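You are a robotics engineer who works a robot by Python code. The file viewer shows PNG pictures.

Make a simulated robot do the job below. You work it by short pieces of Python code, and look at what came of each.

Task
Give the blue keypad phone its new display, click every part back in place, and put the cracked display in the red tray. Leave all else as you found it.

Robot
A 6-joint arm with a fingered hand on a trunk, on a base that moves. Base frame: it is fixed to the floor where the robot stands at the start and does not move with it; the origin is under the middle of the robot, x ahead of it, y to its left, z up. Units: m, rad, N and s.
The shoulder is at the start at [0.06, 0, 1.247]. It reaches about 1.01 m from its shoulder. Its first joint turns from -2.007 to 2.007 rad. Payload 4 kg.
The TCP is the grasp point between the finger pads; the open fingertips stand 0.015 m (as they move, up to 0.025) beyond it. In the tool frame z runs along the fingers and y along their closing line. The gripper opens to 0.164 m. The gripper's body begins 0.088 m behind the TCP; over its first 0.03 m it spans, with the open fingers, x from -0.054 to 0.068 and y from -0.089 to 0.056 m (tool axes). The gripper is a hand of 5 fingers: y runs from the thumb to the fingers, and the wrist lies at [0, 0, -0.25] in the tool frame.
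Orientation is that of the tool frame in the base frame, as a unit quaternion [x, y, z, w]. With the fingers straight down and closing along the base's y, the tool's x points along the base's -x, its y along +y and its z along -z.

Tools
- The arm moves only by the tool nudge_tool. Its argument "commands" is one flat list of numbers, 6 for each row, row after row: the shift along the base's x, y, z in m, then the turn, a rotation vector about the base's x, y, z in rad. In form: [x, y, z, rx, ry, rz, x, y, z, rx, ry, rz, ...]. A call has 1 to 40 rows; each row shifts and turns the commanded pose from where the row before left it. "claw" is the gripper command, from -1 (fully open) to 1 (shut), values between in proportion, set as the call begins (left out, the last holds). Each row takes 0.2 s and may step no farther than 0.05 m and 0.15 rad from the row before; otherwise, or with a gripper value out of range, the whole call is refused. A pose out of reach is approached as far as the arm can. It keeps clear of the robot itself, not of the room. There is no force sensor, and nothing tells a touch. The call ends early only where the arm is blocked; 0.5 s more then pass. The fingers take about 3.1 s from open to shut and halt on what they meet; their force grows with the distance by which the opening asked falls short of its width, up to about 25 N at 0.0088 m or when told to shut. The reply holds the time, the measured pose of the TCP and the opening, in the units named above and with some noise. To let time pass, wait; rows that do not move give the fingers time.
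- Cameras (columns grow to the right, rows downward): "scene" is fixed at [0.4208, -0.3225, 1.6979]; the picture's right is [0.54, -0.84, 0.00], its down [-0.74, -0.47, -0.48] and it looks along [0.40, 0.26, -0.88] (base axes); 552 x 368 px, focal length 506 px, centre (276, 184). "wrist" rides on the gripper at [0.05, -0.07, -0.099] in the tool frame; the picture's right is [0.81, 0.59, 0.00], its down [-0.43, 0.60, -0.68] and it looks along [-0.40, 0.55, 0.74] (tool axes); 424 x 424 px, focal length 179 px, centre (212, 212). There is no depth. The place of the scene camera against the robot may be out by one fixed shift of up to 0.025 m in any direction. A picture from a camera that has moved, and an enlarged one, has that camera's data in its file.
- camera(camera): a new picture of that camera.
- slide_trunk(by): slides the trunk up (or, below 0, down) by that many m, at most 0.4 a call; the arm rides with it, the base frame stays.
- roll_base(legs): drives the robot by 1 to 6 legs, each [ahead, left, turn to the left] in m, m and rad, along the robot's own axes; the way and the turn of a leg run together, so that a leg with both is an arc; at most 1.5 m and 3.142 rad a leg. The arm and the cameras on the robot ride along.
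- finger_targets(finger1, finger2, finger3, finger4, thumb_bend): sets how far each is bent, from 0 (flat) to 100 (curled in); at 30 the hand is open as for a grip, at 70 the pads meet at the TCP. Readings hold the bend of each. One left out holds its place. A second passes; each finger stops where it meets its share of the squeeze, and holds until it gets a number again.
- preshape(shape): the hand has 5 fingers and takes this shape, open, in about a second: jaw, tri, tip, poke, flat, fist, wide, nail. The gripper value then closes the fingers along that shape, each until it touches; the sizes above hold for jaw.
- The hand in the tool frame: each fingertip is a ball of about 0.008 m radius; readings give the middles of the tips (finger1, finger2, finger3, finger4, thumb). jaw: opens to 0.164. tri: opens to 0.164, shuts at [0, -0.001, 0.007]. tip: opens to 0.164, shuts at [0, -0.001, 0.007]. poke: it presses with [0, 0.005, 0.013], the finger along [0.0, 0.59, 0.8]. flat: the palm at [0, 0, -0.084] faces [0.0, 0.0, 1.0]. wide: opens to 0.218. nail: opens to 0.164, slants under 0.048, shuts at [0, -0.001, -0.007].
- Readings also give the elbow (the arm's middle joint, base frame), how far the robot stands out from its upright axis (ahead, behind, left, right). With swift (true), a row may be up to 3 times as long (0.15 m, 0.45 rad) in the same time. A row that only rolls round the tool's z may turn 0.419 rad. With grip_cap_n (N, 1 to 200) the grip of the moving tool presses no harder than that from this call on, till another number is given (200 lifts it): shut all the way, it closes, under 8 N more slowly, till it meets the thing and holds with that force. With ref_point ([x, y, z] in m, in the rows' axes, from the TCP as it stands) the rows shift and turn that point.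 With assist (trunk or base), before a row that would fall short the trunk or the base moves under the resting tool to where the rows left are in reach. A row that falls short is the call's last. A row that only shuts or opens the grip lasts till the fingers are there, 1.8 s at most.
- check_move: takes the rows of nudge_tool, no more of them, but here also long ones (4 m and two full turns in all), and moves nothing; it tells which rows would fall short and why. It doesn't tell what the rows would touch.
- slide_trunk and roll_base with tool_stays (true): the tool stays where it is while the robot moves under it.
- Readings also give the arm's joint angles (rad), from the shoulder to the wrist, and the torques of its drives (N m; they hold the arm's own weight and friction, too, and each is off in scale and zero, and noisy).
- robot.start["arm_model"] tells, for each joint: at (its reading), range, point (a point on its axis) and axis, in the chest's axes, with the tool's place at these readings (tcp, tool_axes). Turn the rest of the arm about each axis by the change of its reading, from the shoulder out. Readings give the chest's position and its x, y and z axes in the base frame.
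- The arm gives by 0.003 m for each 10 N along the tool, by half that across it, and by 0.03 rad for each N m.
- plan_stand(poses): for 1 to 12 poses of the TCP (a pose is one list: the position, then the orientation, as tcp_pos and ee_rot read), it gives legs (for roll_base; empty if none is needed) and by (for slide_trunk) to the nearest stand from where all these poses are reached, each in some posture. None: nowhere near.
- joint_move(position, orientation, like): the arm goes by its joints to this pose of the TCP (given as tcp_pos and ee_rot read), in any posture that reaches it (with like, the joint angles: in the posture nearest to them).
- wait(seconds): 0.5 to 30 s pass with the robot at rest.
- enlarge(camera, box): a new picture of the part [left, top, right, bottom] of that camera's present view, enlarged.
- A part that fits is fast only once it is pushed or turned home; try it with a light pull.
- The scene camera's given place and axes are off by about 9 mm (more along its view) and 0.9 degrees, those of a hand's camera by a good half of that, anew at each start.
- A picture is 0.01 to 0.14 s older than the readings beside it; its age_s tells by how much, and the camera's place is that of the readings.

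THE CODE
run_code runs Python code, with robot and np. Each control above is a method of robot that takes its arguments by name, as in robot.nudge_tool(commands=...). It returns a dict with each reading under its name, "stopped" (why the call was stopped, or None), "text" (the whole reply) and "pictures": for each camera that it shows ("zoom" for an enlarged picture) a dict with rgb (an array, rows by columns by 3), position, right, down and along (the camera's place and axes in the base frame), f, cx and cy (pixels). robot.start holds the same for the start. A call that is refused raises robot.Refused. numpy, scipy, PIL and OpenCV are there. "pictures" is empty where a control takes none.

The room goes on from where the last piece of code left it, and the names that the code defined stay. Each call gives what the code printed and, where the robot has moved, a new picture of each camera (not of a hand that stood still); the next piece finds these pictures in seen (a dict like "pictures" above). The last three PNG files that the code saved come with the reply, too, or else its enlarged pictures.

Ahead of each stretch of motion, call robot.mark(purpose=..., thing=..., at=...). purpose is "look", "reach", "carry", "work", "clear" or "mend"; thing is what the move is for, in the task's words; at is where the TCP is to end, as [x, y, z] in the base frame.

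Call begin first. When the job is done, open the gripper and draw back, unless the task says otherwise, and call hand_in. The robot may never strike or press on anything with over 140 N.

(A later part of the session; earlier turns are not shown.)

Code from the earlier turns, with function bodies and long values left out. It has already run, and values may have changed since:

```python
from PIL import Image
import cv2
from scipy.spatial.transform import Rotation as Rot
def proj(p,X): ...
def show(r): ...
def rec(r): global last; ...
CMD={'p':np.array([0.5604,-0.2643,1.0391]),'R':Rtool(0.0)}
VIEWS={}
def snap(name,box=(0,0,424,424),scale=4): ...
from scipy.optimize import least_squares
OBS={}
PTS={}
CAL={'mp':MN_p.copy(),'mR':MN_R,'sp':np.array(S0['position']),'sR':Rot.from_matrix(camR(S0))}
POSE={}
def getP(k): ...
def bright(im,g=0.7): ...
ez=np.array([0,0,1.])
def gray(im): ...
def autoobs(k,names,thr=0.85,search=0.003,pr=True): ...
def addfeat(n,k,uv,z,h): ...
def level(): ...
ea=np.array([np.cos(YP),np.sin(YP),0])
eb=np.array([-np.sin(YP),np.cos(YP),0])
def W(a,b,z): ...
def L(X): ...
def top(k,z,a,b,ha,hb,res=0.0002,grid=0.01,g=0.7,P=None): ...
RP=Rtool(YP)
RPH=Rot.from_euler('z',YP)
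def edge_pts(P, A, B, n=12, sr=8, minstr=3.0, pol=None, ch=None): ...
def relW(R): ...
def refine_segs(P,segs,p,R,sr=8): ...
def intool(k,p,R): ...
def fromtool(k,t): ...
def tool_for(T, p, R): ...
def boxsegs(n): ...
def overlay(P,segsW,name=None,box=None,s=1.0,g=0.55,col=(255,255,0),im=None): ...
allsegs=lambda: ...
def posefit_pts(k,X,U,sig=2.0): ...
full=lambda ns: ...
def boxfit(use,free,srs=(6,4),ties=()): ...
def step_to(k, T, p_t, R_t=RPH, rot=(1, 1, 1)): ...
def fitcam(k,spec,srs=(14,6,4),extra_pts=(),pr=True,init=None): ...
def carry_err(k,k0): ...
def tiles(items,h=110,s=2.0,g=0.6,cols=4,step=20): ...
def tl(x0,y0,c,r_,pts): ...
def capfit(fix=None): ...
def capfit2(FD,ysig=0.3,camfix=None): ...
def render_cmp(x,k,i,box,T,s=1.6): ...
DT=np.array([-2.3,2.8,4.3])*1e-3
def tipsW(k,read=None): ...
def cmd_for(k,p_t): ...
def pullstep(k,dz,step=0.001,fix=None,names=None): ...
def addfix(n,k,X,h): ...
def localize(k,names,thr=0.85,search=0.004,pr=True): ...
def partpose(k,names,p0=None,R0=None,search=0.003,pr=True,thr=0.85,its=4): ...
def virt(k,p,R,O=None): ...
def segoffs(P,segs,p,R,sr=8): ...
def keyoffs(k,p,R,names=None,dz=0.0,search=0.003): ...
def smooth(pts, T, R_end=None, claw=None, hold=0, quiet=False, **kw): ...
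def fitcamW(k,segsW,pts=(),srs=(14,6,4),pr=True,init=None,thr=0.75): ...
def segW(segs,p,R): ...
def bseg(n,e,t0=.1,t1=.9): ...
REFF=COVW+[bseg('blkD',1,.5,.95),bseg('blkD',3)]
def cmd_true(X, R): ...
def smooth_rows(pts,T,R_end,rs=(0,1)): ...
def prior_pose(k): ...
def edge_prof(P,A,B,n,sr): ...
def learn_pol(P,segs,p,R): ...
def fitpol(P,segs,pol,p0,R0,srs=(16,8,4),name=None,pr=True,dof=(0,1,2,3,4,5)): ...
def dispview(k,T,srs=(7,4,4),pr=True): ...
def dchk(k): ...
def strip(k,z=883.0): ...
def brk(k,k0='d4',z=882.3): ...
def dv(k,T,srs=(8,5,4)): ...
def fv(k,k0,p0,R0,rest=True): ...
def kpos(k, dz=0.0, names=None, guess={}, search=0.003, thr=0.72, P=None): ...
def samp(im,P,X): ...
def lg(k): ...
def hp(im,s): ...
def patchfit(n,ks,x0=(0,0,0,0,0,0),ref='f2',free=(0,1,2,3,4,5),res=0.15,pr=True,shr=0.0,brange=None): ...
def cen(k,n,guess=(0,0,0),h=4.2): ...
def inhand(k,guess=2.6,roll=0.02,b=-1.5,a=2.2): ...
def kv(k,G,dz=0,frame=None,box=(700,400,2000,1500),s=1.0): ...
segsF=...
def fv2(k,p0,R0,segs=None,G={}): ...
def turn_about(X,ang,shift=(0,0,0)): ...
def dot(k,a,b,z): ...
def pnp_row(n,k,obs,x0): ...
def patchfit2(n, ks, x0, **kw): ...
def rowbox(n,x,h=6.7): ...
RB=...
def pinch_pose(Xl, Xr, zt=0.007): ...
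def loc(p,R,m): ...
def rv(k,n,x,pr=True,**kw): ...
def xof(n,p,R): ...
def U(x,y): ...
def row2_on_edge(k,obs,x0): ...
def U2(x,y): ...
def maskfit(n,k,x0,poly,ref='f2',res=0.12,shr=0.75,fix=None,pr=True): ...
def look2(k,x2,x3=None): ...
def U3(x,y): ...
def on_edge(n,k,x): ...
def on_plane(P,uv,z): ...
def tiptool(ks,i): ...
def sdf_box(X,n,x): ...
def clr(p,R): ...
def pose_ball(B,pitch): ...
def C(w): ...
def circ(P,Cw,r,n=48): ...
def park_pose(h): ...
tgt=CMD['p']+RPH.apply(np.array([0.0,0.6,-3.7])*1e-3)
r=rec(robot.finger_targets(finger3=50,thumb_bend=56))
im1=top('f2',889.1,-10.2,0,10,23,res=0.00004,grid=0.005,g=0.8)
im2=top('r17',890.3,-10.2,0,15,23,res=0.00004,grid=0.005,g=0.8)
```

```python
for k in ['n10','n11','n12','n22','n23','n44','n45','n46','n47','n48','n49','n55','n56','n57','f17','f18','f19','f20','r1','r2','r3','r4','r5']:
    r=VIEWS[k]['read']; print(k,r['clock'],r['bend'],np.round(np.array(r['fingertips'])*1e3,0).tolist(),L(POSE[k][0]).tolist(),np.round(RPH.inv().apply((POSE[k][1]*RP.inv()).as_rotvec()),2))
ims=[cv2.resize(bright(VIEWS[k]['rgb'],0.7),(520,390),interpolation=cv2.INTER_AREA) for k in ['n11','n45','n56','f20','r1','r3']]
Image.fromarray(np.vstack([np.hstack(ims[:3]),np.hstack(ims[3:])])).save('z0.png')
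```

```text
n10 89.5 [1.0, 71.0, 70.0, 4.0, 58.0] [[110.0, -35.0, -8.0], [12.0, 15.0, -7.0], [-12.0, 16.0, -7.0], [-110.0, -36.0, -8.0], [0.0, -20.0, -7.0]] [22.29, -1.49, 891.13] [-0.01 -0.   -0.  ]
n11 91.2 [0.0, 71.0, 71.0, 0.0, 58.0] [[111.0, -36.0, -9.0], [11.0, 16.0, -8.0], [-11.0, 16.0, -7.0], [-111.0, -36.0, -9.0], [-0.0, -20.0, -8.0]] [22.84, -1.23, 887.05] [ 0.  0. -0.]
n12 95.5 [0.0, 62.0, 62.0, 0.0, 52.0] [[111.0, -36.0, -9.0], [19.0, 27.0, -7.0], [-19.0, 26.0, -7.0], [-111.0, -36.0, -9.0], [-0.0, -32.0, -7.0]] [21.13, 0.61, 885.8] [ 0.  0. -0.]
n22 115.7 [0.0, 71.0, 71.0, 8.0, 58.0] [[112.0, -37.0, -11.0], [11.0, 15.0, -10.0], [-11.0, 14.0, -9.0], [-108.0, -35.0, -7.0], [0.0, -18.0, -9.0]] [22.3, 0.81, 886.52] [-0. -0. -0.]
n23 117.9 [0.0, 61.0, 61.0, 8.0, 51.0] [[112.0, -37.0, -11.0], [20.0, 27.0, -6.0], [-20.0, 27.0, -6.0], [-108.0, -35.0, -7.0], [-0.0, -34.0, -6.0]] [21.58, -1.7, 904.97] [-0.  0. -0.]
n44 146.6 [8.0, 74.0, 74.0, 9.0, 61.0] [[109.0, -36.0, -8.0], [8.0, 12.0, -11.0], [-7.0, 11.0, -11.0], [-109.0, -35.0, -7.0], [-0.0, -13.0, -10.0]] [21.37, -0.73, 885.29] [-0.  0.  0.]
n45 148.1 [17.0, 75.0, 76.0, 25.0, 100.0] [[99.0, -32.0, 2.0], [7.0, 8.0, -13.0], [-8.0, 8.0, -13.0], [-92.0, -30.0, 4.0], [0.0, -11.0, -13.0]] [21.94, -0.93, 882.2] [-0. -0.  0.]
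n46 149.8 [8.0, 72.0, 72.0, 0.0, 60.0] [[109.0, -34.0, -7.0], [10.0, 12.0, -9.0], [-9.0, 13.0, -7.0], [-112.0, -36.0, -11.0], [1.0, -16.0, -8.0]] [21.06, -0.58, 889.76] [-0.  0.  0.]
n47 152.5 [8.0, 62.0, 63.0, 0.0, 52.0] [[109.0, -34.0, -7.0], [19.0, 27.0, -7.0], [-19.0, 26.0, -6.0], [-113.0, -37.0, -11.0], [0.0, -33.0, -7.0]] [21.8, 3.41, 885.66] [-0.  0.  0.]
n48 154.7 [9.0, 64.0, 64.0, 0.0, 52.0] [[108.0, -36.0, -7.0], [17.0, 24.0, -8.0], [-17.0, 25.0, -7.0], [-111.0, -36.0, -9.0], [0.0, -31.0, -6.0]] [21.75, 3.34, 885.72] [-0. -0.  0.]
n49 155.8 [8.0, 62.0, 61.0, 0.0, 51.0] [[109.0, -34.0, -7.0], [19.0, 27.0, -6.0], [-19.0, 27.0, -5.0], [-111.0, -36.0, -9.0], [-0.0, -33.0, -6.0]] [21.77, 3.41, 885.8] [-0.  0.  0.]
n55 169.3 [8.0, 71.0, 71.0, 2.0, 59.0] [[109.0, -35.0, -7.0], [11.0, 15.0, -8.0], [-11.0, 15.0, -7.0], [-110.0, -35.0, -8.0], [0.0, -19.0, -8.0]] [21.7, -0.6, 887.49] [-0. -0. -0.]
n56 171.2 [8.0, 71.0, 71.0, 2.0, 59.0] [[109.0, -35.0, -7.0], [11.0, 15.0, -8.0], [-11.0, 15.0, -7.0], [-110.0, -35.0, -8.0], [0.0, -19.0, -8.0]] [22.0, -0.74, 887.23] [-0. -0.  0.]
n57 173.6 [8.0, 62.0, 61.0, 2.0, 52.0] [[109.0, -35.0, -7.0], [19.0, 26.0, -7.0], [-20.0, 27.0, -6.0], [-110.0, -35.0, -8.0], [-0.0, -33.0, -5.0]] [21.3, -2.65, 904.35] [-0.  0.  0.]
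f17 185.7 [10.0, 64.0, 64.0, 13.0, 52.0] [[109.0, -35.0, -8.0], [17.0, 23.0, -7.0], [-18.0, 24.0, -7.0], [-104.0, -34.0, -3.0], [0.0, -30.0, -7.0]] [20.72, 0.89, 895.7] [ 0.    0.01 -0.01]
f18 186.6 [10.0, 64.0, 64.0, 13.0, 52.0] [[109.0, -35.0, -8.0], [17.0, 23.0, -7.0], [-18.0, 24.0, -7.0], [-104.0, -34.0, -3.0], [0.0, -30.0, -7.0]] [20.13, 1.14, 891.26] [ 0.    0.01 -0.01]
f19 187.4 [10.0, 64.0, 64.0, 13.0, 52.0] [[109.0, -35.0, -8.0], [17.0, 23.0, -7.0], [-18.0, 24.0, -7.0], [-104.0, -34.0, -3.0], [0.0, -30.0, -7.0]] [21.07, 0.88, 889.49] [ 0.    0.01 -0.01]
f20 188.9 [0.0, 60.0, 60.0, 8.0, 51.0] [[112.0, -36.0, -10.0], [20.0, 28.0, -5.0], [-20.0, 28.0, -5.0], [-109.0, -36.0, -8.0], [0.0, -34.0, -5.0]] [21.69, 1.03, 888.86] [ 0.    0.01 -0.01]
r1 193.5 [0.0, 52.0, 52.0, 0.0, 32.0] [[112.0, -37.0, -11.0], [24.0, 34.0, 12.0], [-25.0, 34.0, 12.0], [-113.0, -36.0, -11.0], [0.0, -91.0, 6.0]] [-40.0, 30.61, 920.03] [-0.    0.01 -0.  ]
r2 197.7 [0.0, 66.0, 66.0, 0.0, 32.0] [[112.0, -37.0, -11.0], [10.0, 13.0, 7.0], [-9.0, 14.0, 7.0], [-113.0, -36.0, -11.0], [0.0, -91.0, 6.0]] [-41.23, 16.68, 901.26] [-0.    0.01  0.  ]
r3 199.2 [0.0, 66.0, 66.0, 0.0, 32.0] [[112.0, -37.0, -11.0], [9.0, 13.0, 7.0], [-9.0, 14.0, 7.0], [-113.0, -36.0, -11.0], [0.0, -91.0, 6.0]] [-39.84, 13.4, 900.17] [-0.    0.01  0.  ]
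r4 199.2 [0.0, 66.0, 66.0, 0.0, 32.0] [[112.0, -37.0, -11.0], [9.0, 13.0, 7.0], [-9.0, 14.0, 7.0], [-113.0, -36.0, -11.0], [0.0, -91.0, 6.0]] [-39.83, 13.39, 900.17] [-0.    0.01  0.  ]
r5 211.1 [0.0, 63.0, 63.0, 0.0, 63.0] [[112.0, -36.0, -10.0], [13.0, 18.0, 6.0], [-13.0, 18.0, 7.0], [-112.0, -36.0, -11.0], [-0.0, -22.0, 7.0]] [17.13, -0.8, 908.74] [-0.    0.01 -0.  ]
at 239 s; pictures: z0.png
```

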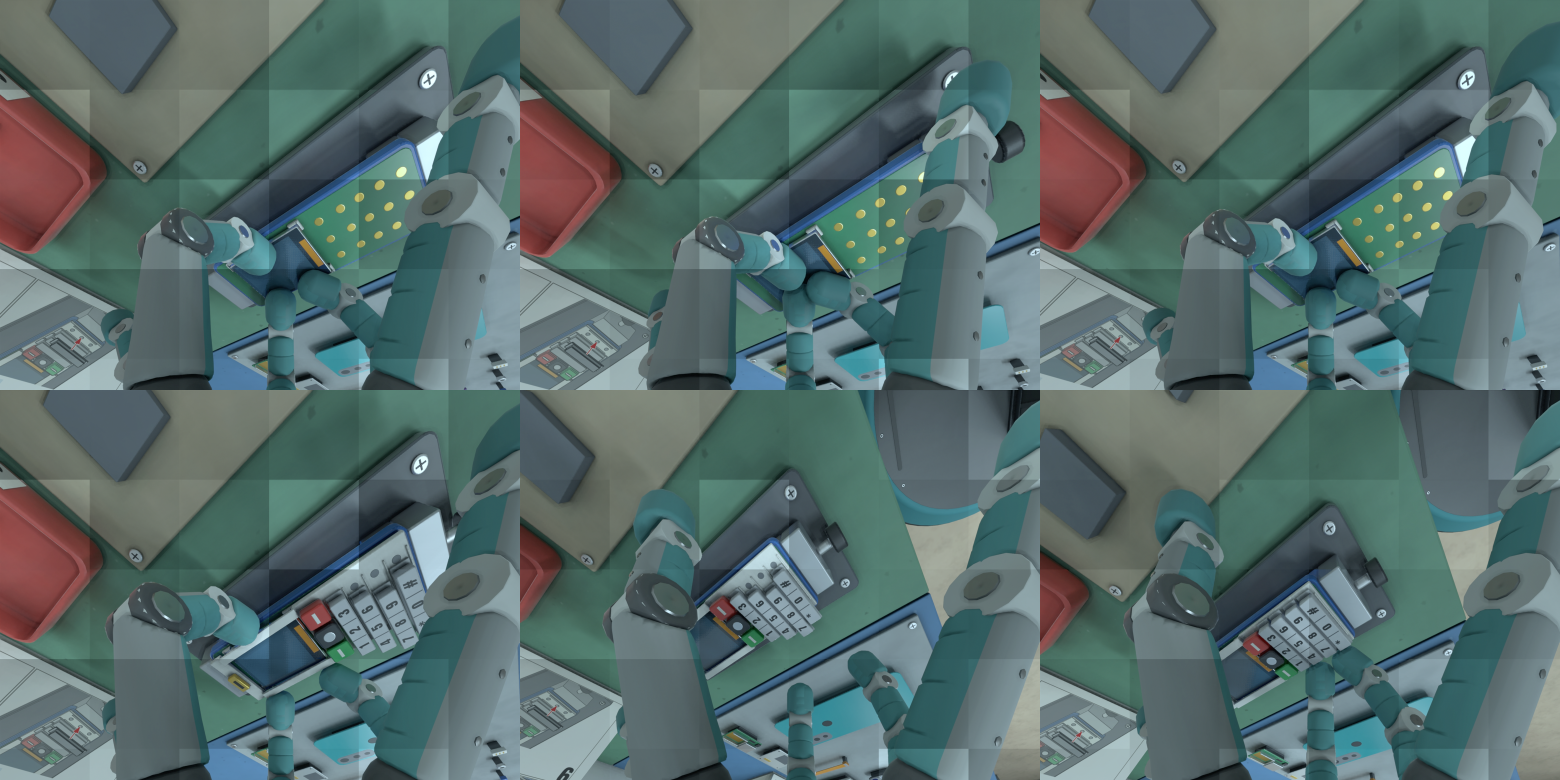

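```python
out=[]
for k in ['r3','r1','r5']:
    pT,RT=POSE[k]; P=getP(k); T=np.array(VIEWS[k]['read']['fingertips']); segs=[]
    for i in (1,2,4):
        c=pT+RT.apply(T[i]+DT); segs+=circ(P,c,0.008)+[(c,c+RT.apply([0,0,0.008]))]
    im=overlay(P,segs,g=0.6); uv=proj(P,pT+RT.apply(np.array([0,0.8*T[1][1],0.005])+DT)).astype(int)
    out.append(im[uv[1]-300:uv[1]+300,uv[0]-260:uv[0]+300])
Image.fromarray(np.hstack(out)).save('z0.png')
print(DT,CAL['mp'])
```

```text
[-0.0023  0.0028  0.0043] [ 0.05198401 -0.07664153 -0.1020516 ]
at 239 s; pictures: z0.png
```

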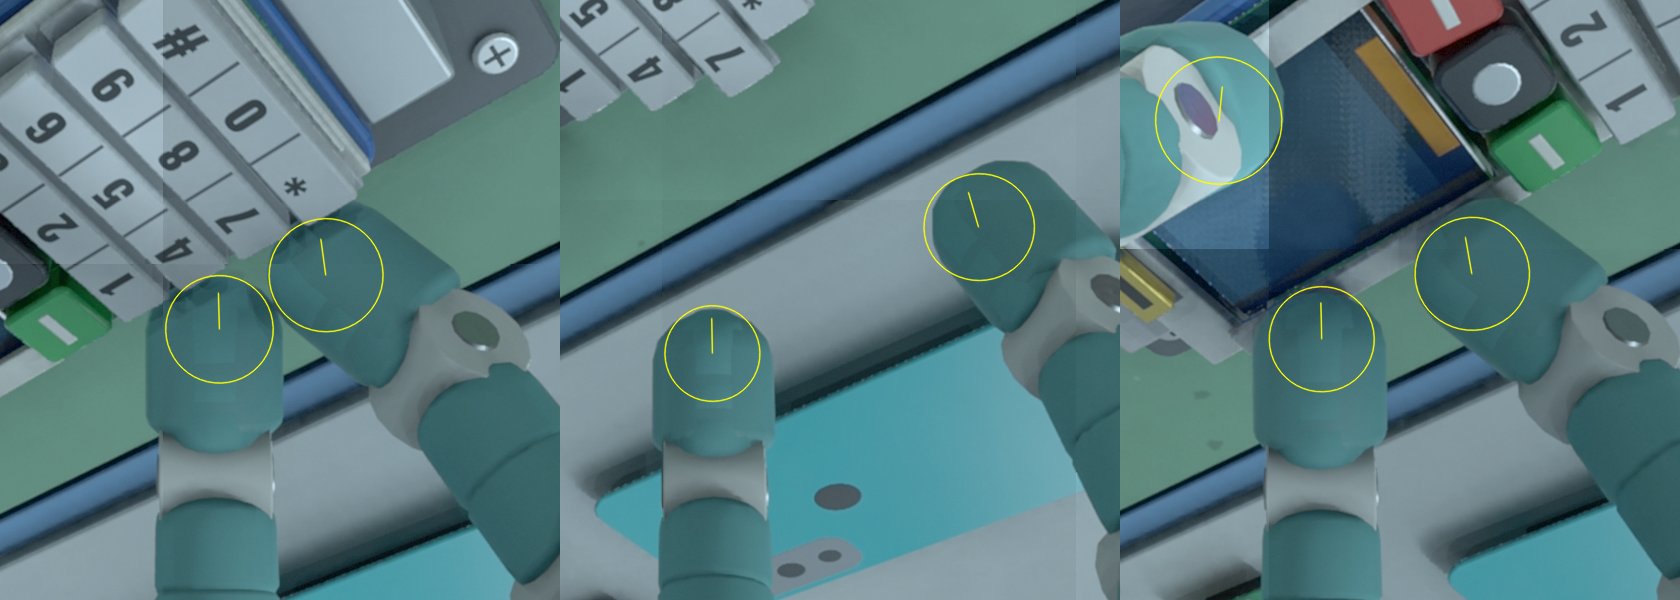

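```python
out=[]
BX={}
for k in ['r1','r5','r3']:
    pT,RT=POSE[k]; P=getP(k); T=np.array(VIEWS[k]['read']['fingertips'])
    for i in (1,2):
        uv=proj(P,pT+RT.apply(T[i]+DT)).astype(int); bx=(uv[0]-110,uv[1]-100,uv[0]+150,uv[1]+160); BX[(k,i)]=bx
        im=cv2.resize(bright(P['rgb'],0.55)[bx[1]:bx[3],bx[0]:bx[2]],None,fx=2,fy=2,interpolation=cv2.INTER_CUBIC)
        out.append(im)
Image.fromarray(np.vstack([np.hstack(out[0::2]),np.hstack(out[1::2])])).save('z0.png')
```

```text
at 239 s; pictures: z0.png
```

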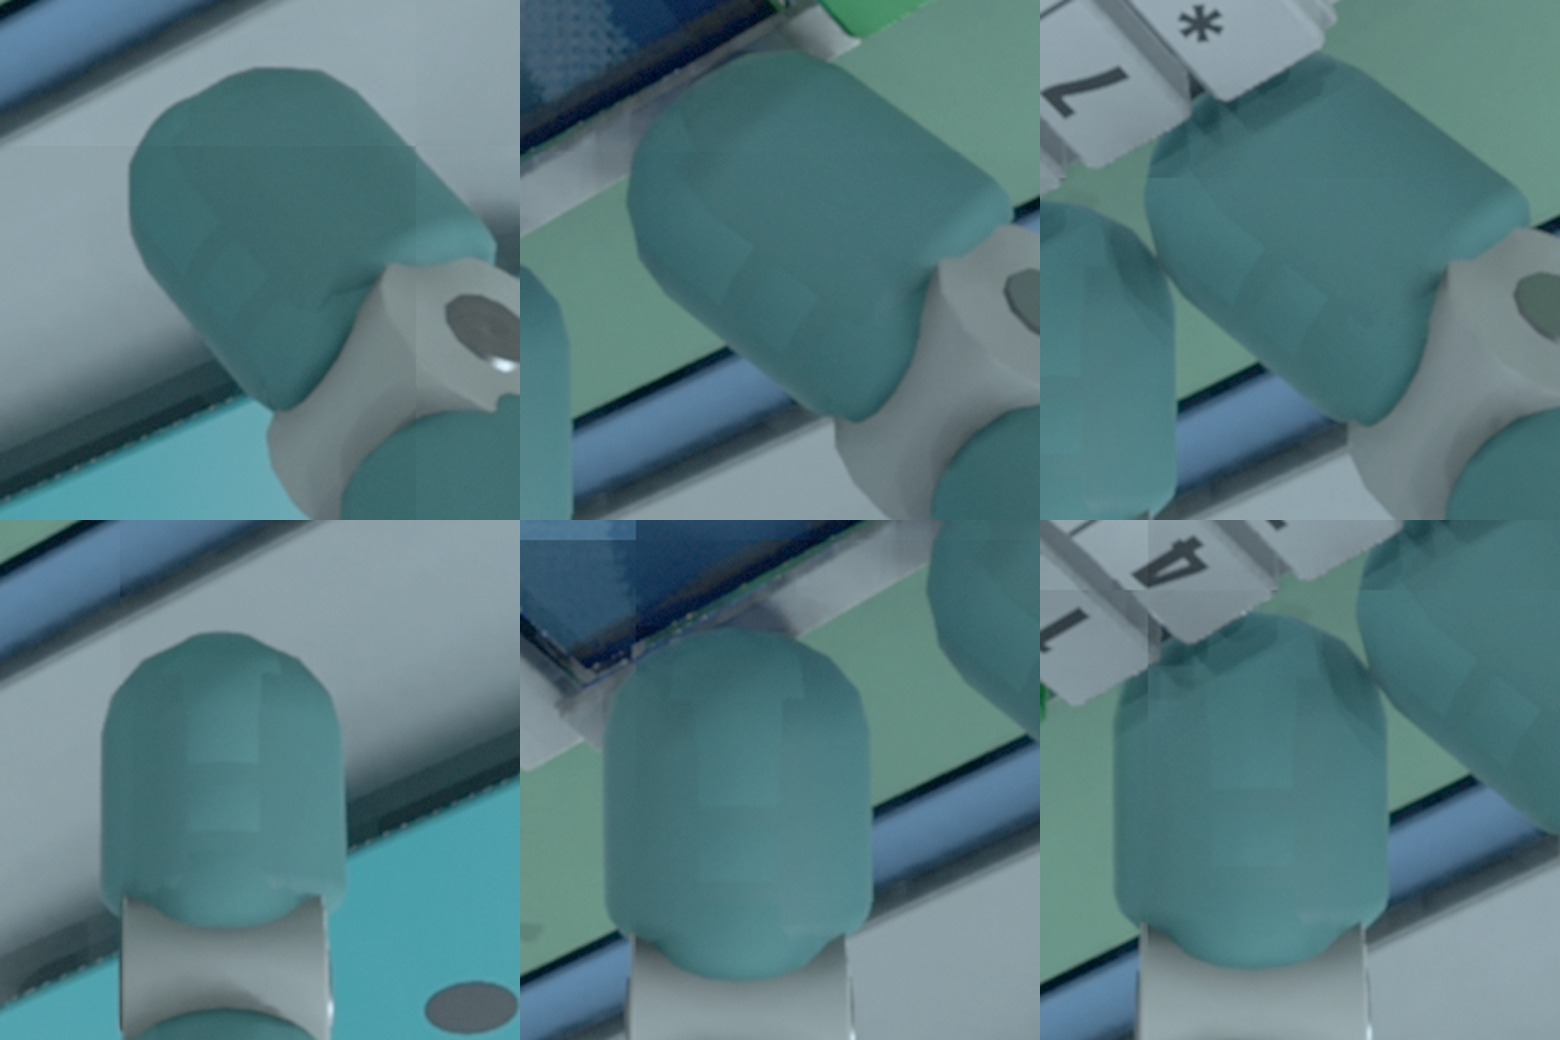

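```python
SIL={('r5',1):((520,0),[(1005,190),(920,125),(835,62),(795,50),(755,53),(700,85),(660,112),(635,160),(627,205),(638,252),(680,297),(750,357),(820,408)]),
('r5',2):((520,520),[(605,900),(605,800),(605,730),(615,690),(650,655),(690,635),(735,627),(790,635),(830,660),(860,695),(870,750),(872,900)]),
('r1',1):((0,0),[(490,235),(420,158),(365,100),(325,72),(280,67),(245,70),(190,95),(155,120),(130,165),(130,220),(150,270),(200,335),(265,402)]),
('r1',2):((0,520),[(100,880),(101,750),(110,695),(140,660),(180,638),(222,631),(265,638),(305,662),(333,700),(342,760),(346,880)])}
UD={1:np.array([0.588,0.809,0]),2:np.array([-0.588,0.809,0])}
def thim(X,E,ax,R,rc):
    q=X-E; h=q@ax; rr=np.linalg.norm(q-h[...,None]*ax,axis=-1); d=np.stack([rr-(R-rc),h+rc],-1)
    return np.linalg.norm(np.maximum(d,0),axis=-1)+np.minimum(d.max(-1),0)-rc
for k in ('r5','r1'):
    pT,RT=POSE[k]; P=getP(k); cam=(RT.inv().apply(P['position']-pT)-DT)*1e3; rays={}
    for i in (1,2):
        o,pts=SIL[(k,i)]; bx=BX[(k,i)]; uv=(np.array(pts)-o+0.5)/2+np.array(bx[:2])
        d=P['along']+np.outer((uv[:,0]-P['cx'])/P['f'],P['right'])+np.outer((uv[:,1]-P['cy'])/P['f'],P['down']); d=RT.inv().apply(d); rays[i]=d/np.linalg.norm(d,axis=1)[:,None]
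    ts=np.arange(110,200,0.2)
    def f(x):
        out=[]
        for i in (1,2):
            E=UD[i]*x[0]+np.array([x[5],x[6],x[1]]); ax=-UD[i]*np.sin(x[2])+np.array([0,0,np.cos(x[2])])
            out.append(thim(cam+rays[i][:,None,:]*ts[None,:,None],E,ax,x[3],x[4]).min(1))
        return np.concatenate(out+[x[5:7]*0.3])
    T=np.array(VIEWS[k]['read']['fingertips'])*1e3; r0=(np.hypot(*T[1][:2])+np.hypot(*T[2][:2]))/2; z0=(T[1][2]+T[2][2])/2
    s=least_squares(f,[r0-3,z0+8,0.5,10,7,0,0],diff_step=None,x_scale=[1,1,0.05,1,1,1,1]); x=s.x
    low_r=x[0]+x[4]*np.sin(x[2])+(x[3]-x[4])*np.cos(x[2]); low_z=x[1]-x[4]*np.cos(x[2])+(x[3]-x[4])*np.sin(x[2])+x[4]
    print(k,'ball',round(r0,1),round(z0,1),'fit',np.round(x,2),'rms',np.round(s.fun.std(),2),'lowest r,z',round(low_r,1),round(low_z,1))
```

```text
r5 ball 22.1 6.4 fit [18.04 12.92  0.88 10.14  8.34 -0.12 -0.24] rms 0.18 lowest r,z 25.6 17.3
r1 ball 41.9 11.8 fit [41.02 20.25  0.53 10.16  8.43  0.08 -0.14] rms 0.2 lowest r,z 46.8 22.3
at 239 s; pictures: none, as the robot has not moved
```

```python
UD={0:np.array([0.951,-0.309,0]),1:np.array([0.588,0.809,0]),2:np.array([-0.588,0.809,0]),3:np.array([-0.951,-0.309,0])}
k='r17'
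x1=patchfit('r1',[k],np.array([0,0,1.3,0,0,-54.]),shr=0.9); x4=patchfit('r4',[k],np.array([-0.3,1.4,0.3,0,0,-36.7]),shr=0.9)
x3=patchfit('r3',[k],np.array([42.9+35,0,2.7,0,0,0.]),shr=0.9,brange=(-18,18))
def Rz(y): return Rot.from_rotvec([0,0,y])*RP
def lowpt(i,r,z): return UD[i]*(r+3.7)*1e-3+np.array([0,0,(z+10.8)*1e-3])+DT
mid34=(lowpt(2,20,6.7)+lowpt(3,20,6.7))/2
R_=Rz(-0.314+x1[5]*0.01); tgt=W(-22.9,0,890.3+14)-R_.apply(mid34); print(L(tgt))
robot.mark(purpose='mend',thing='key row 1-2-3',at=[float(v) for v in tgt])
p_up=CMD['p']+ez*0.03
smooth([p_up],0.8,quiet=True,grip_cap_n=25)
r=rec(robot.finger_targets(finger1=0,finger2=15,finger3=64,finger4=64,thumb_bend=25)); print(r['bend'])
r=smooth([(p_up+tgt)/2+ez*0.012,tgt],3.0,R_end=R_,hold=1,quiet=True); show(r)
```

```text
r1 ['r17'] [ -1.06   0.01   0.54   1.19  -1.38 -52.26] rms 0.2
r4 ['r17'] [ -1.    -0.22   0.68   0.84  -0.41 -31.34] rms 0.17
r3 ['r17'] [80.7  -0.37  1.67  1.14 -0.48 -3.55] rms 0.22
[-43.14   9.4  926.1 ]
[1.0, 15.0, 62.0, 37.0, 35.0]
t 246.0 tcp [0.6333, 0.0014, 0.9256] rot [0.318, 0.948, -0.001, -0.002] gap 0.1131 stopped None
 tips [[0.1118, -0.0356, -0.0112], [0.0642, 0.0876, -0.0047], [-0.0124, 0.0164, 0.0058], [-0.0194, -0.0071, 0.0074], [-0.0006, -0.0978, 0.0035]] bend [1.0, 15.0, 64.0, 64.0, 32.0]
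 q [0.0, 0.541, 0.0, 2.182, 0.0, 0.422, -0.923] tau [-0.53, -18.56, -0.69, -5.0, -0.03, 0.11, 0.18] chest [0.1594, 0.0004, 1.2465] base [0.1594, 0.001, 0.001]
at 246 s; pictures: scene, wrist
```

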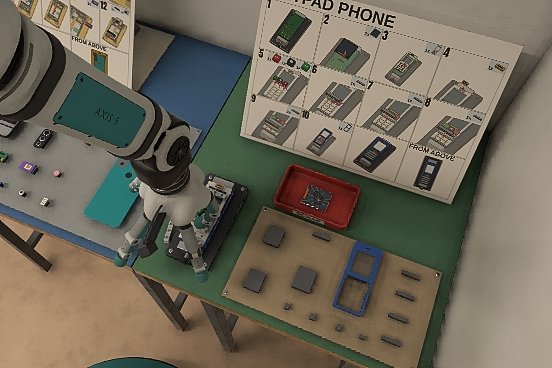

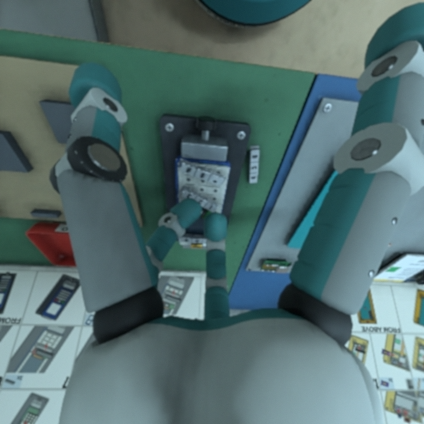

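```python
def S3(a0,b0,z0,a1,b1,z1): return (W(a0,b0,z0),W(a1,b1,z1))
def see(k,box=(70,70,350,280),prev=None,segs=None,pr=True):
    snap(k,box,6)
    POSE[k]=prior_pose(k)
    init=carry_err(k,prev) if prev else None
    fitcamW(k,segs or FSEG,['H1','H2','H1b','M1','M2','H3'],init=init,pr=False,thr=0.8)
    p,R=POSE[k]; r=VIEWS[k]['read']
    if pr: print(k,'t',r['clock'],'tcp',L(p),'-cmd',np.round(RPH.inv().apply(p-CMD['p'])*1e3,2),'rot-cmd',np.round(RPH.inv().apply((R*CMD['R'].inv()).as_rotvec()),4),list(OBS[k]),r['bend'],r['joint torques'])
FSEG=segW(segsF,W(0,0,885),RPH)
snap('s1',(70,70,350,280),6); localize('s1',['H1','H2','H1b','M1'],thr=0.7)
overlay(getP('s1'),FSEG,'z0.png',(450,200,1250,1150),1.15,g=0.7)
```

```text
s1 H1:0.84 H2:0.78 H1b:0.75
s1 tcp [-45.54  13.01 925.39] -cmd [-3.03  3.1  -0.71] rot [-0.0017  0.0043 -0.834 ] res {'H1': [0.0, 0.2], 'H2': [0.0, -0.0], 'H1b': [-0.1, -0.2]}
at 246 s; pictures: z0.png
```

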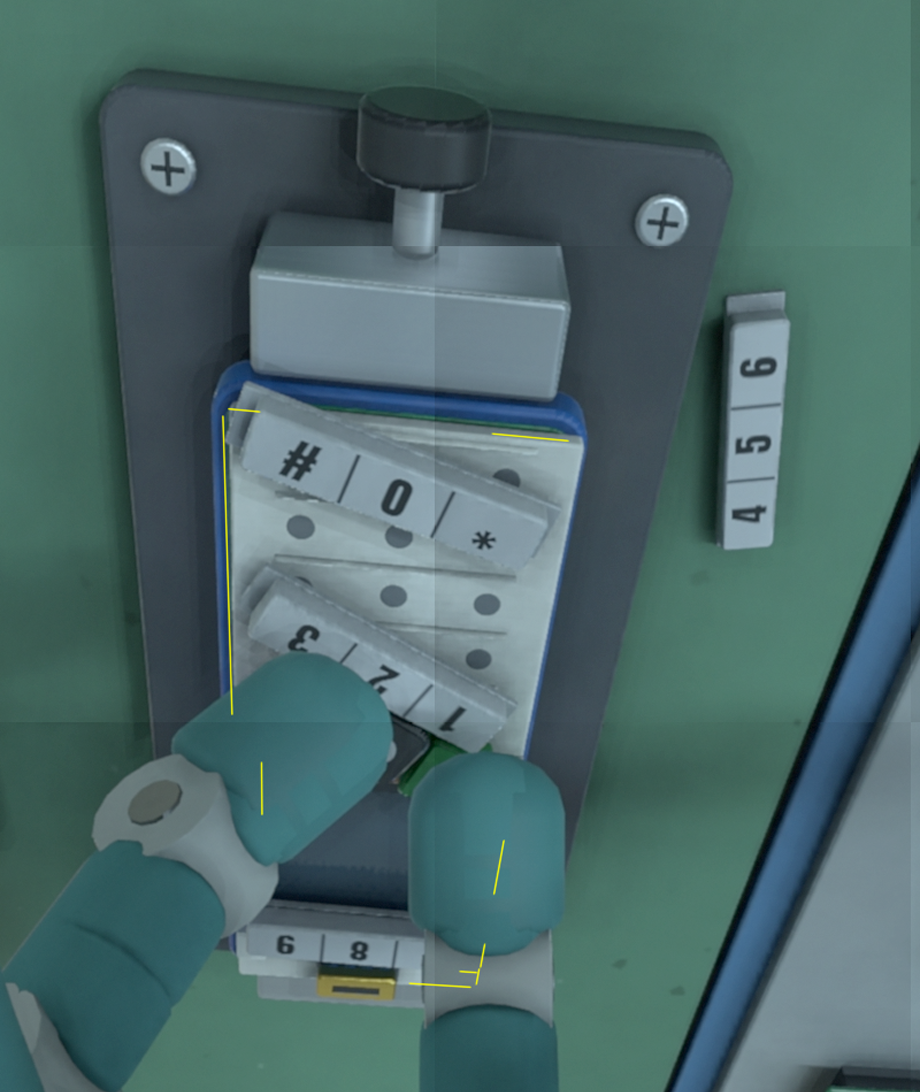

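```python
FSEG2=[S3(-57,23,882.3,-26,23,882.3),S3(-50,-23,882.3,-20,-23,882.3),S3(-59.4,8,882.3,-59.4,22,882.3)]
k='s1'; fitcamW(k,FSEG2,['H1','H2'],init=POSE[k],srs=(6,4),thr=0.7)
x1=patchfit('r1',[k],np.array([0,0,1.3,0,0,-52.]),shr=0.9,brange=(8,18.5),free=(0,1,5)); x4=patchfit('r4',[k],np.array([-0.3,1.4,0.3,0,0,-31.7]),shr=0.9)
x2=patchfit('r2',[k],np.array([-5,52,-32.3,0,0,-135.]),shr=0.9,free=(0,1,5))
im=top(k,882.3,-38,0,26,28,res=0.00006,grid=0.005,g=0.9); Image.fromarray(im).save('z1.png')
def tipsil(k,i,r,z,phi,n=40):
    # silhouette points of the thimble model, in the picture
    pT,RT=POSE[k]; P=getP(k); ax=-UD[i]*np.sin(phi)+np.array([0,0,np.cos(phi)]); u=np.cross(ax,[0,0,1]); u/=np.linalg.norm(u); v=np.cross(ax,u)
    c=UD[i]*(r+3.7)+np.array([0,0,z+10.8-8.4]); E=c+ax*8.4-(UD[i]*np.cos(phi)+np.array([0,0,np.sin(phi)]))*1.75
    X=[]
    for t in np.linspace(0,2*np.pi,n):
        w=u*np.cos(t)+v*np.sin(t)
        for s in np.linspace(0,np.pi/2,12): X.append(E-ax*8.4+w*1.75+8.4*(ax*np.cos(s)+w*np.sin(s)))
        X.append(E-ax*20+w*10.15)
    uv=proj(P,pT+RT.apply(np.array(X)*1e-3+DT)); return cv2.convexHull(uv.astype(np.float32))[:,0]
im=overlay(getP(k),FSEG2+segW(RB,*rowbox('r1',x1))+segW(RB,*rowbox('r2',x2)),g=0.7)
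for i in (2,3): cv2.polylines(im,[np.round((tipsil(k,i,20.5,6.5,0.92)-0.5)*16).astype(np.int32)],True,(255,0,0),1,cv2.LINE_AA,4)
Image.fromarray(cv2.resize(im[420:1080,560:1200],None,fx=1.7,fy=1.7,interpolation=cv2.INTER_CUBIC)).save('z0.png')
```

```text
s1 n 31 ['H1', 'H2'] med 0.54 tcp [-44.6   12.08 926.7 ] -cmd [-1.93  2.36  0.6 ] [-0.0055  0.0274 -0.8329]
r1 ['s1'] [  0.18  -0.33   1.3    0.     0.   -53.56] rms 0.21
r4 ['s1'] [ -0.19  -0.6    2.66   0.82   3.61 -30.75] rms 0.15
r2 ['s1'] [  -3.58   50.29  -32.3     0.      0.   -125.79] rms 1.36
at 246 s; pictures: z1.png, z0.png
```

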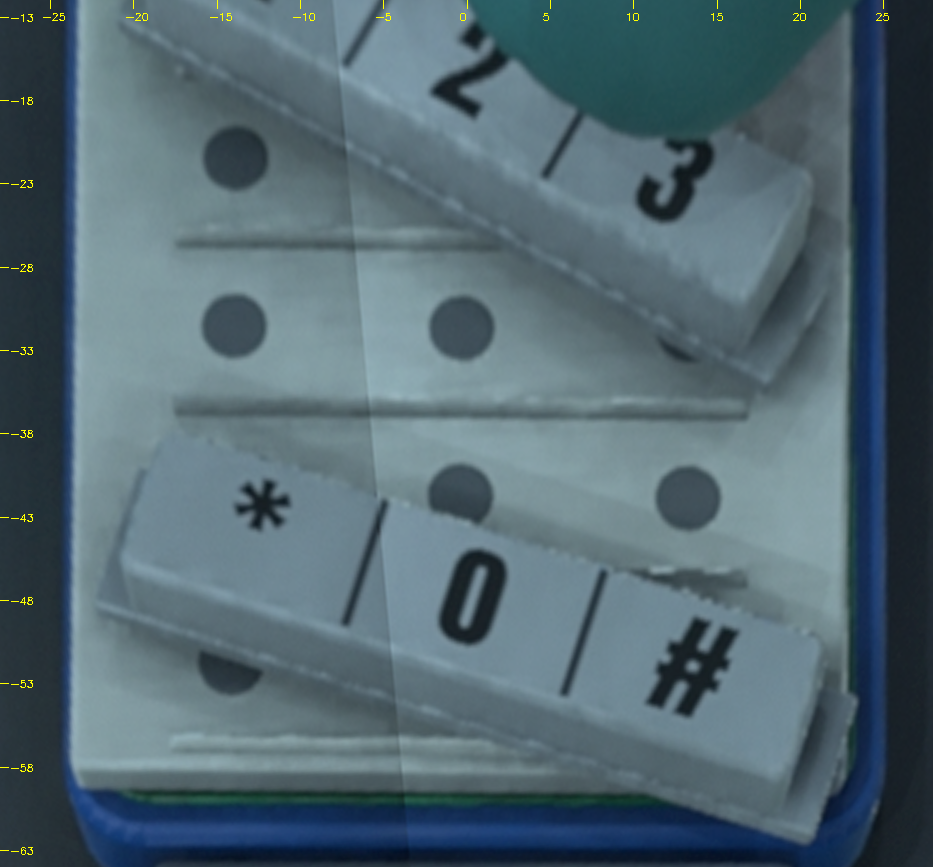

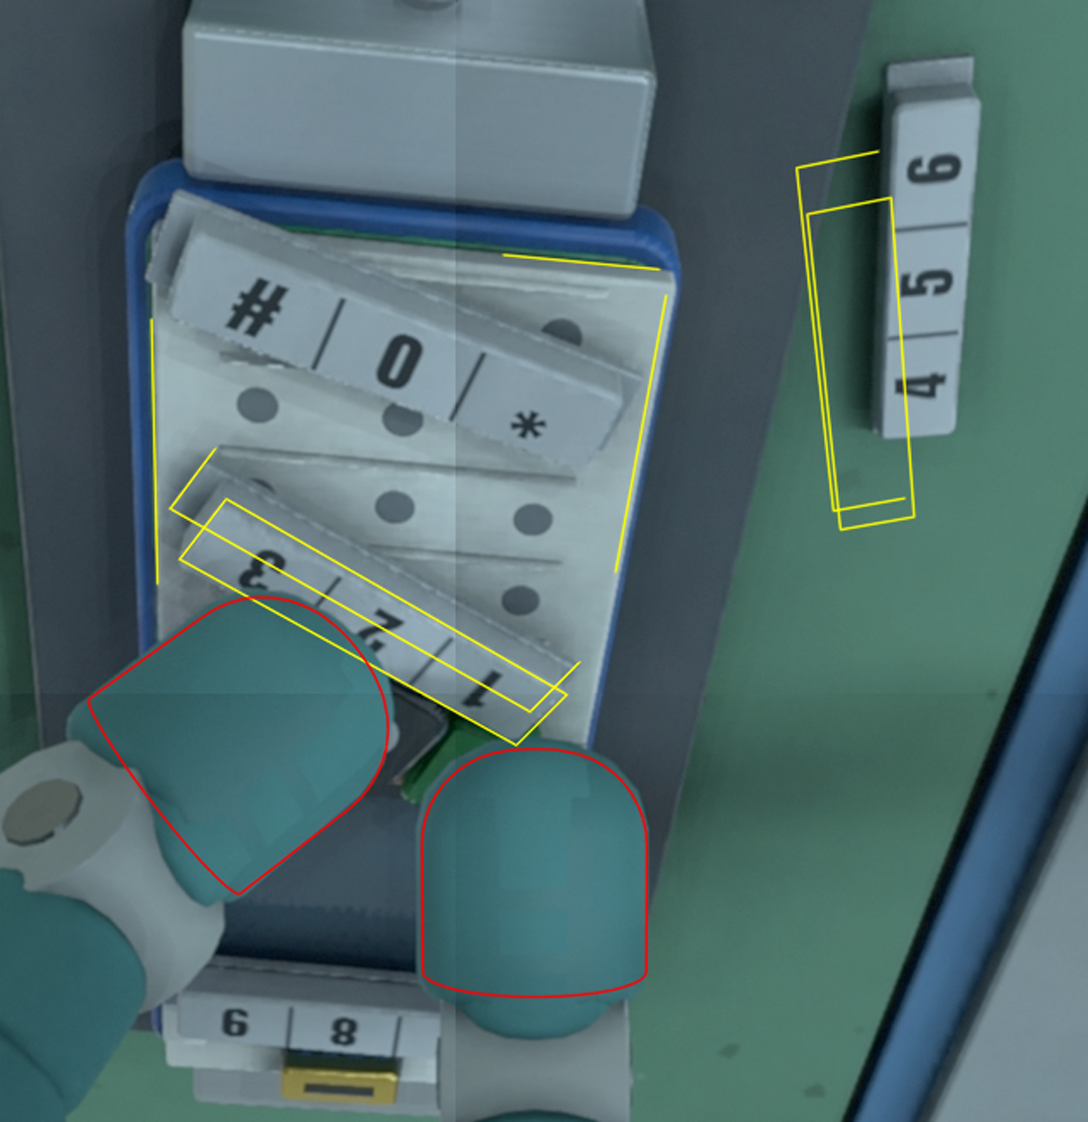

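```python
def dot(k,a,b,z=882.3,h=3.6,res=0.08):
    P=getP(k); g=np.arange(-h,h+1e-6,res); A,B=np.meshgrid(g,g,indexing='ij')
    X=W(a,b,z)+A[...,None]*1e-3*ea+B[...,None]*1e-3*eb; I=samp(lg(k),P,X)
    best=None; T=np.zeros((65,65),np.float32); yy,xx=np.mgrid[-32:33,-32:33]*res; T[np.hypot(xx,yy)<1.93]=-1; T=cv2.GaussianBlur(T,(0,0),1.5)
    m=cv2.matchTemplate(I.astype(np.float32),T,cv2.TM_CCOEFF_NORMED); i,j=np.unravel_index(m.argmax(),m.shape)
    if i in (0,m.shape[0]-1) or j in (0,m.shape[1]-1): return None
    di=0.5*(m[i-1,j]-m[i+1,j])/(m[i-1,j]-2*m[i,j]+m[i+1,j]); dj=0.5*(m[i,j-1]-m[i,j+1])/(m[i,j-1]-2*m[i,j]+m[i,j+1])
    return a+g[0]+(i+di+32)*res,b+g[0]+(j+dj+32)*res,float(m.max())
localize('s1',['H1','H2'],thr=0.7)
for k in ('r14','r15','s1','r17'):
    o=[]
    for a in (-22.9,-32.9,-42.9,-52.9):
        for b in (13.6,0,-13.6):
            d=dot(k,a,b,h=4.5)
            if d and d[2]>0.88: o.append((a,b,round(d[0]-a,2),round(d[1]-b,2),round(d[2],2)))
    print(k,[tuple(float(v) for v in t) for t in o])
```

```text
s1 H1:0.84 H2:0.78
s1 tcp [-45.52  13.03 925.37] -cmd [-3.02  3.12 -0.73] rot [-0.0018  0.0043 -0.8338] res {'H1': [-0.0, 0.1], 'H2': [0.0, -0.1]}
r14 []
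r15 [(-42.9, -13.6, 0.26, 1.07, 0.99)]
s1 [(-22.9, 13.6, 0.95, 0.74, 0.93), (-32.9, 13.6, 0.64, 0.91, 0.99), (-32.9, 0.0, 0.6, 0.9, 0.96), (-42.9, 0.0, 0.46, 1.0, 0.91), (-42.9, -13.6, 0.27, 1.1, 0.99)]
r17 [(-32.9, 13.6, 0.17, 0.31, 0.98), (-42.9, -13.6, -0.01, 0.38, 0.99)]
at 246 s; pictures: none, as the robot has not moved
```

```python
DOTS=[(a,b) for a in (-22.9,-32.9,-42.9,-52.9) for b in (13.6,0,-13.6)]
def reloc(k,init=None,segs=(),pr=True,scr=('H1','H2'),dots=DOTS,thr=0.9):
    p0,R0=prior_pose(k); POSE[k]=init or POSE.get(k) or (p0,R0)
    for it in range(2):
        P=getP(k); X=[];U=[];nm=[]
        for a,b in dots:
            d=dot(k,a,b,h=5.0 if it==0 else 3.6)
            if d and d[2]>thr: X.append(W(a,b,882.3)); U.append(proj(P,W(d[0],d[1],882.3))); nm.append((a,b))
        OBS[k]={}; autoobs(k,list(scr),0.68,0.004,pr=False); sn=list(OBS[k])
        E=[e for A,B in segs for e in edge_pts(P,A,B,n=max(2,int(np.linalg.norm(B-A)/0.003)),sr=(8,4)[it],minstr=1.2)]
        def f(x):
            POSE[k]=(p0+x[:3],Rot.from_rotvec(x[3:6])*R0); P=getP(k); r=[x[:3]/0.002,x[3:6]/0.002,x[6:]/0.001]
            if X: r.append((proj(P,np.array(X))-np.array(U)).ravel()/0.5)
            for n in sn: r.append((proj(P,PTS[n]+np.r_[x[6:],0])-OBS[k][n])/0.7)
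            if E: r.append(((proj(P,np.array([e[0] for e in E]))-np.array([e[1] for e in E]))*np.array([e[2] for e in E])).sum(1)/1.5)
            return np.concatenate(r)
        s=least_squares(f,np.r_[POSE[k][0]-p0,(POSE[k][1]*R0.inv()).as_rotvec(),0,0],x_scale=0.001,loss='soft_l1',f_scale=2); f(s.x)
    p,R=POSE[k]
    if pr: print(k,'t',VIEWS[k]['read']['clock'],'tcp',L(p),'err',np.round(RPH.inv().apply(p-p0)*1e3,2),'rot',np.round(RPH.inv().apply(s.x[3:6]),4),'dots',len(X),sn,'scr off',np.round(RPH.inv().apply(np.r_[s.x[6:],0])[:2]*1e3,2),'res',np.round(np.abs(s.fun[8:]).max(),1))
    return p-p0
k='s1'; err=reloc(k)
x1=patchfit('r1',[k],x1,shr=0.9,brange=(8,18.5),free=(0,1,5)); x4=patchfit('r4',[k],x4,shr=0.9)
P=getP(k); c=on_plane(P,np.array([560+925/1.7,420+283/1.7]),856.7); print(c)
x2=patchfit('r2',[k],np.array([c[0]+32.9,c[1],-32.3,0,0,-140.]),shr=0.9,free=(0,1,5)); x2f=patchfit('r2',[k],x2,shr=0.9)
def tiplow(k,i,r=20.3,z=6.5): 
    p,R=POSE[k]; return L(p+R.apply(lowpt(i,r,z)))
print(tiplow(k,2),tiplow(k,3))
overlay(getP(k),FSEG2+segW(RB,*rowbox('r1',x1))+segW(RB,*rowbox('r2',x2))+segW(RB,*rowbox('r4',x4)),'z0.png',(560,420,1200,1080),1.7,g=0.7)
```

```text
s1 t 246.0 tcp [-46.02  12.11 925.34] err [-1.12 -1.14 -0.14] rot [-0.0009  0.0012  0.0023] dots 5 ['H1', 'H2'] scr off [-0.55 -1.03] res 3.0
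r1 ['s1'] [ -0.99  -0.66   1.3    0.     0.   -52.22] rms 0.2
r4 ['s1'] [ -0.87  -0.81   1.21   0.48   1.43 -30.63] rms 0.15
[-48.78  53.09 856.7 ]
r2 ['s1'] [ -15.93   53.38  -32.3     0.      0.   -136.3 ] rms 0.61
r2 ['s1'] [ -13.27   54.99  -37.45   -0.12   -0.26 -136.22] rms 0.16
[-18.67  14.93 903.58] [-32.64  -9.58 903.67]
at 246 s; pictures: z0.png
```

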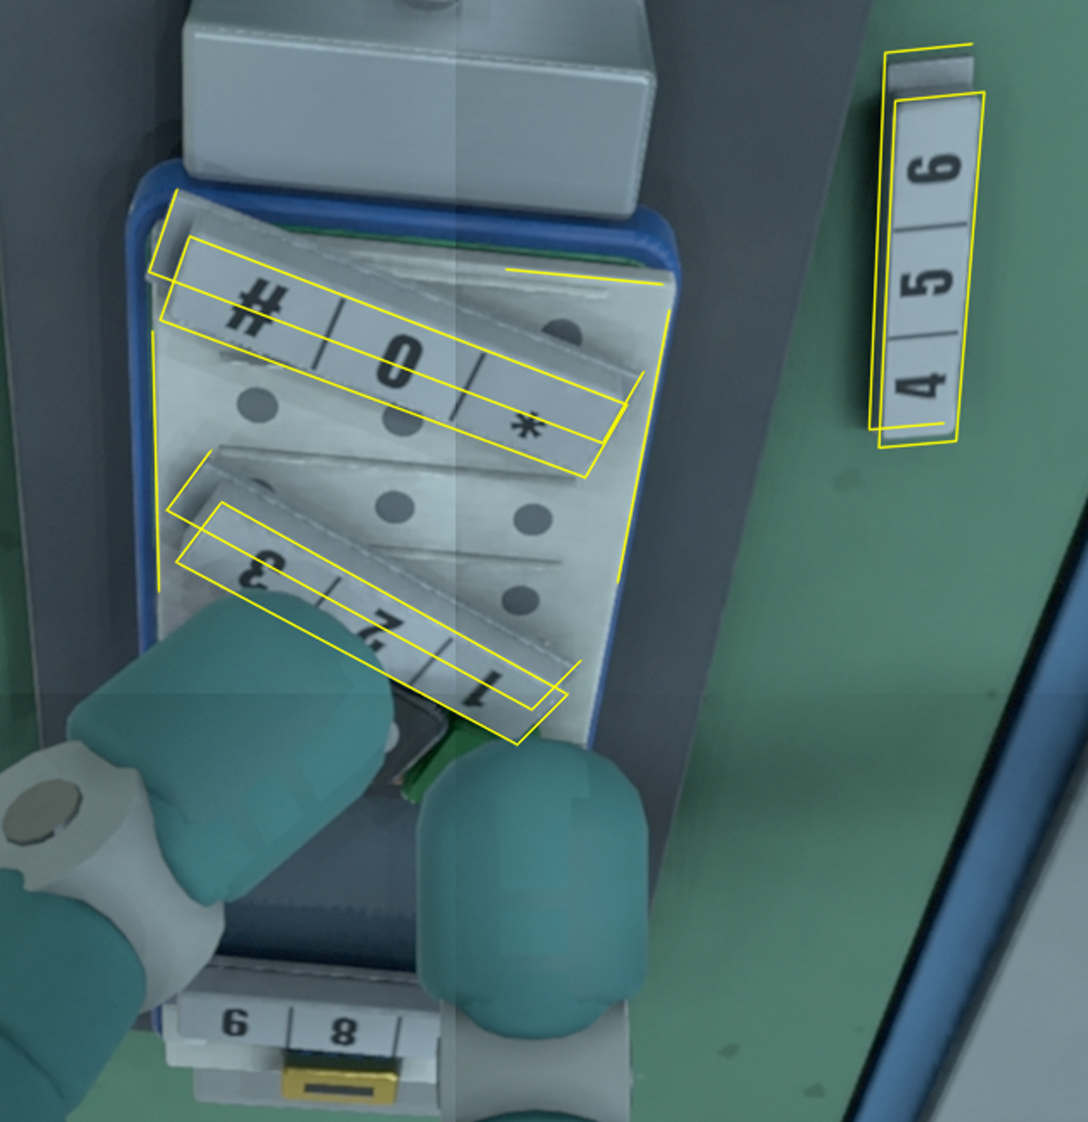

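```python
ks=['f2','f20','r1','r3','r9','r12','r14','r15','s1']
localize('s1',['H1','H2'],thr=0.7,pr=False)
ims=[]
for k in ks:
    im=top(k,881.0,-55,-20,9,10,res=0.00005,grid=0.005,g=0.8); im2=top(k,882.3,-55,20,9,10,res=0.00005,grid=0.005,g=0.8)
    im=im.copy(); cv2.putText(im,k,(10,350),0,1,(255,0,0),2); ims.append(im)
Image.fromarray(np.vstack([np.hstack(ims[i:i+3]) for i in (0,3,6)])).save('z0.png')
```

```text
at 246 s; pictures: z0.png
```

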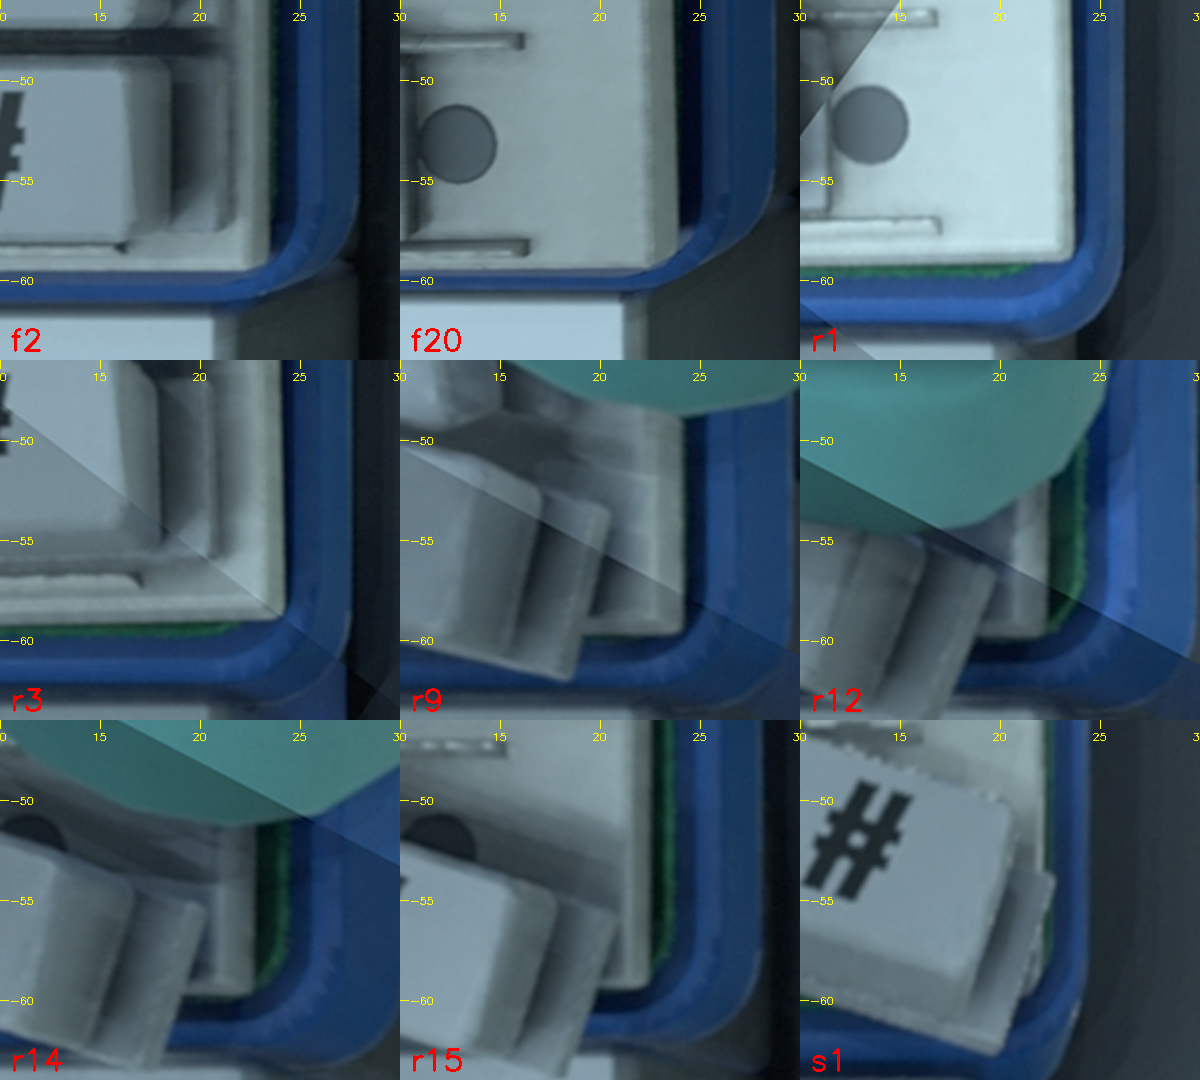

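```python
ims=[top('n56',879.5,-62,0,25,30,res=0.0001,grid=0.005,g=0.7),top('s1',879.5,-62,0,25,30,res=0.0001,grid=0.005,g=0.7)]
ims2=[top('n56',856,-62,0,35,50,res=0.0001667,grid=0.01,g=0.7),top('s1',856,-62,0,35,50,res=0.0001667,grid=0.01,g=0.7)]
ims3=[top('r17',879.5,62,0,20,30,res=0.0001,grid=0.005,g=0.7),top('f20',879.5,62,0,20,30,res=0.0001,grid=0.005,g=0.7)]
w=min(i.shape[1] for i in ims+ims2+ims3)
Image.fromarray(np.vstack([np.hstack([i[:,:w] for i in g]) for g in (ims,ims2,ims3)])).save('z0.png')
```

```text
at 246 s; pictures: z0.png
```

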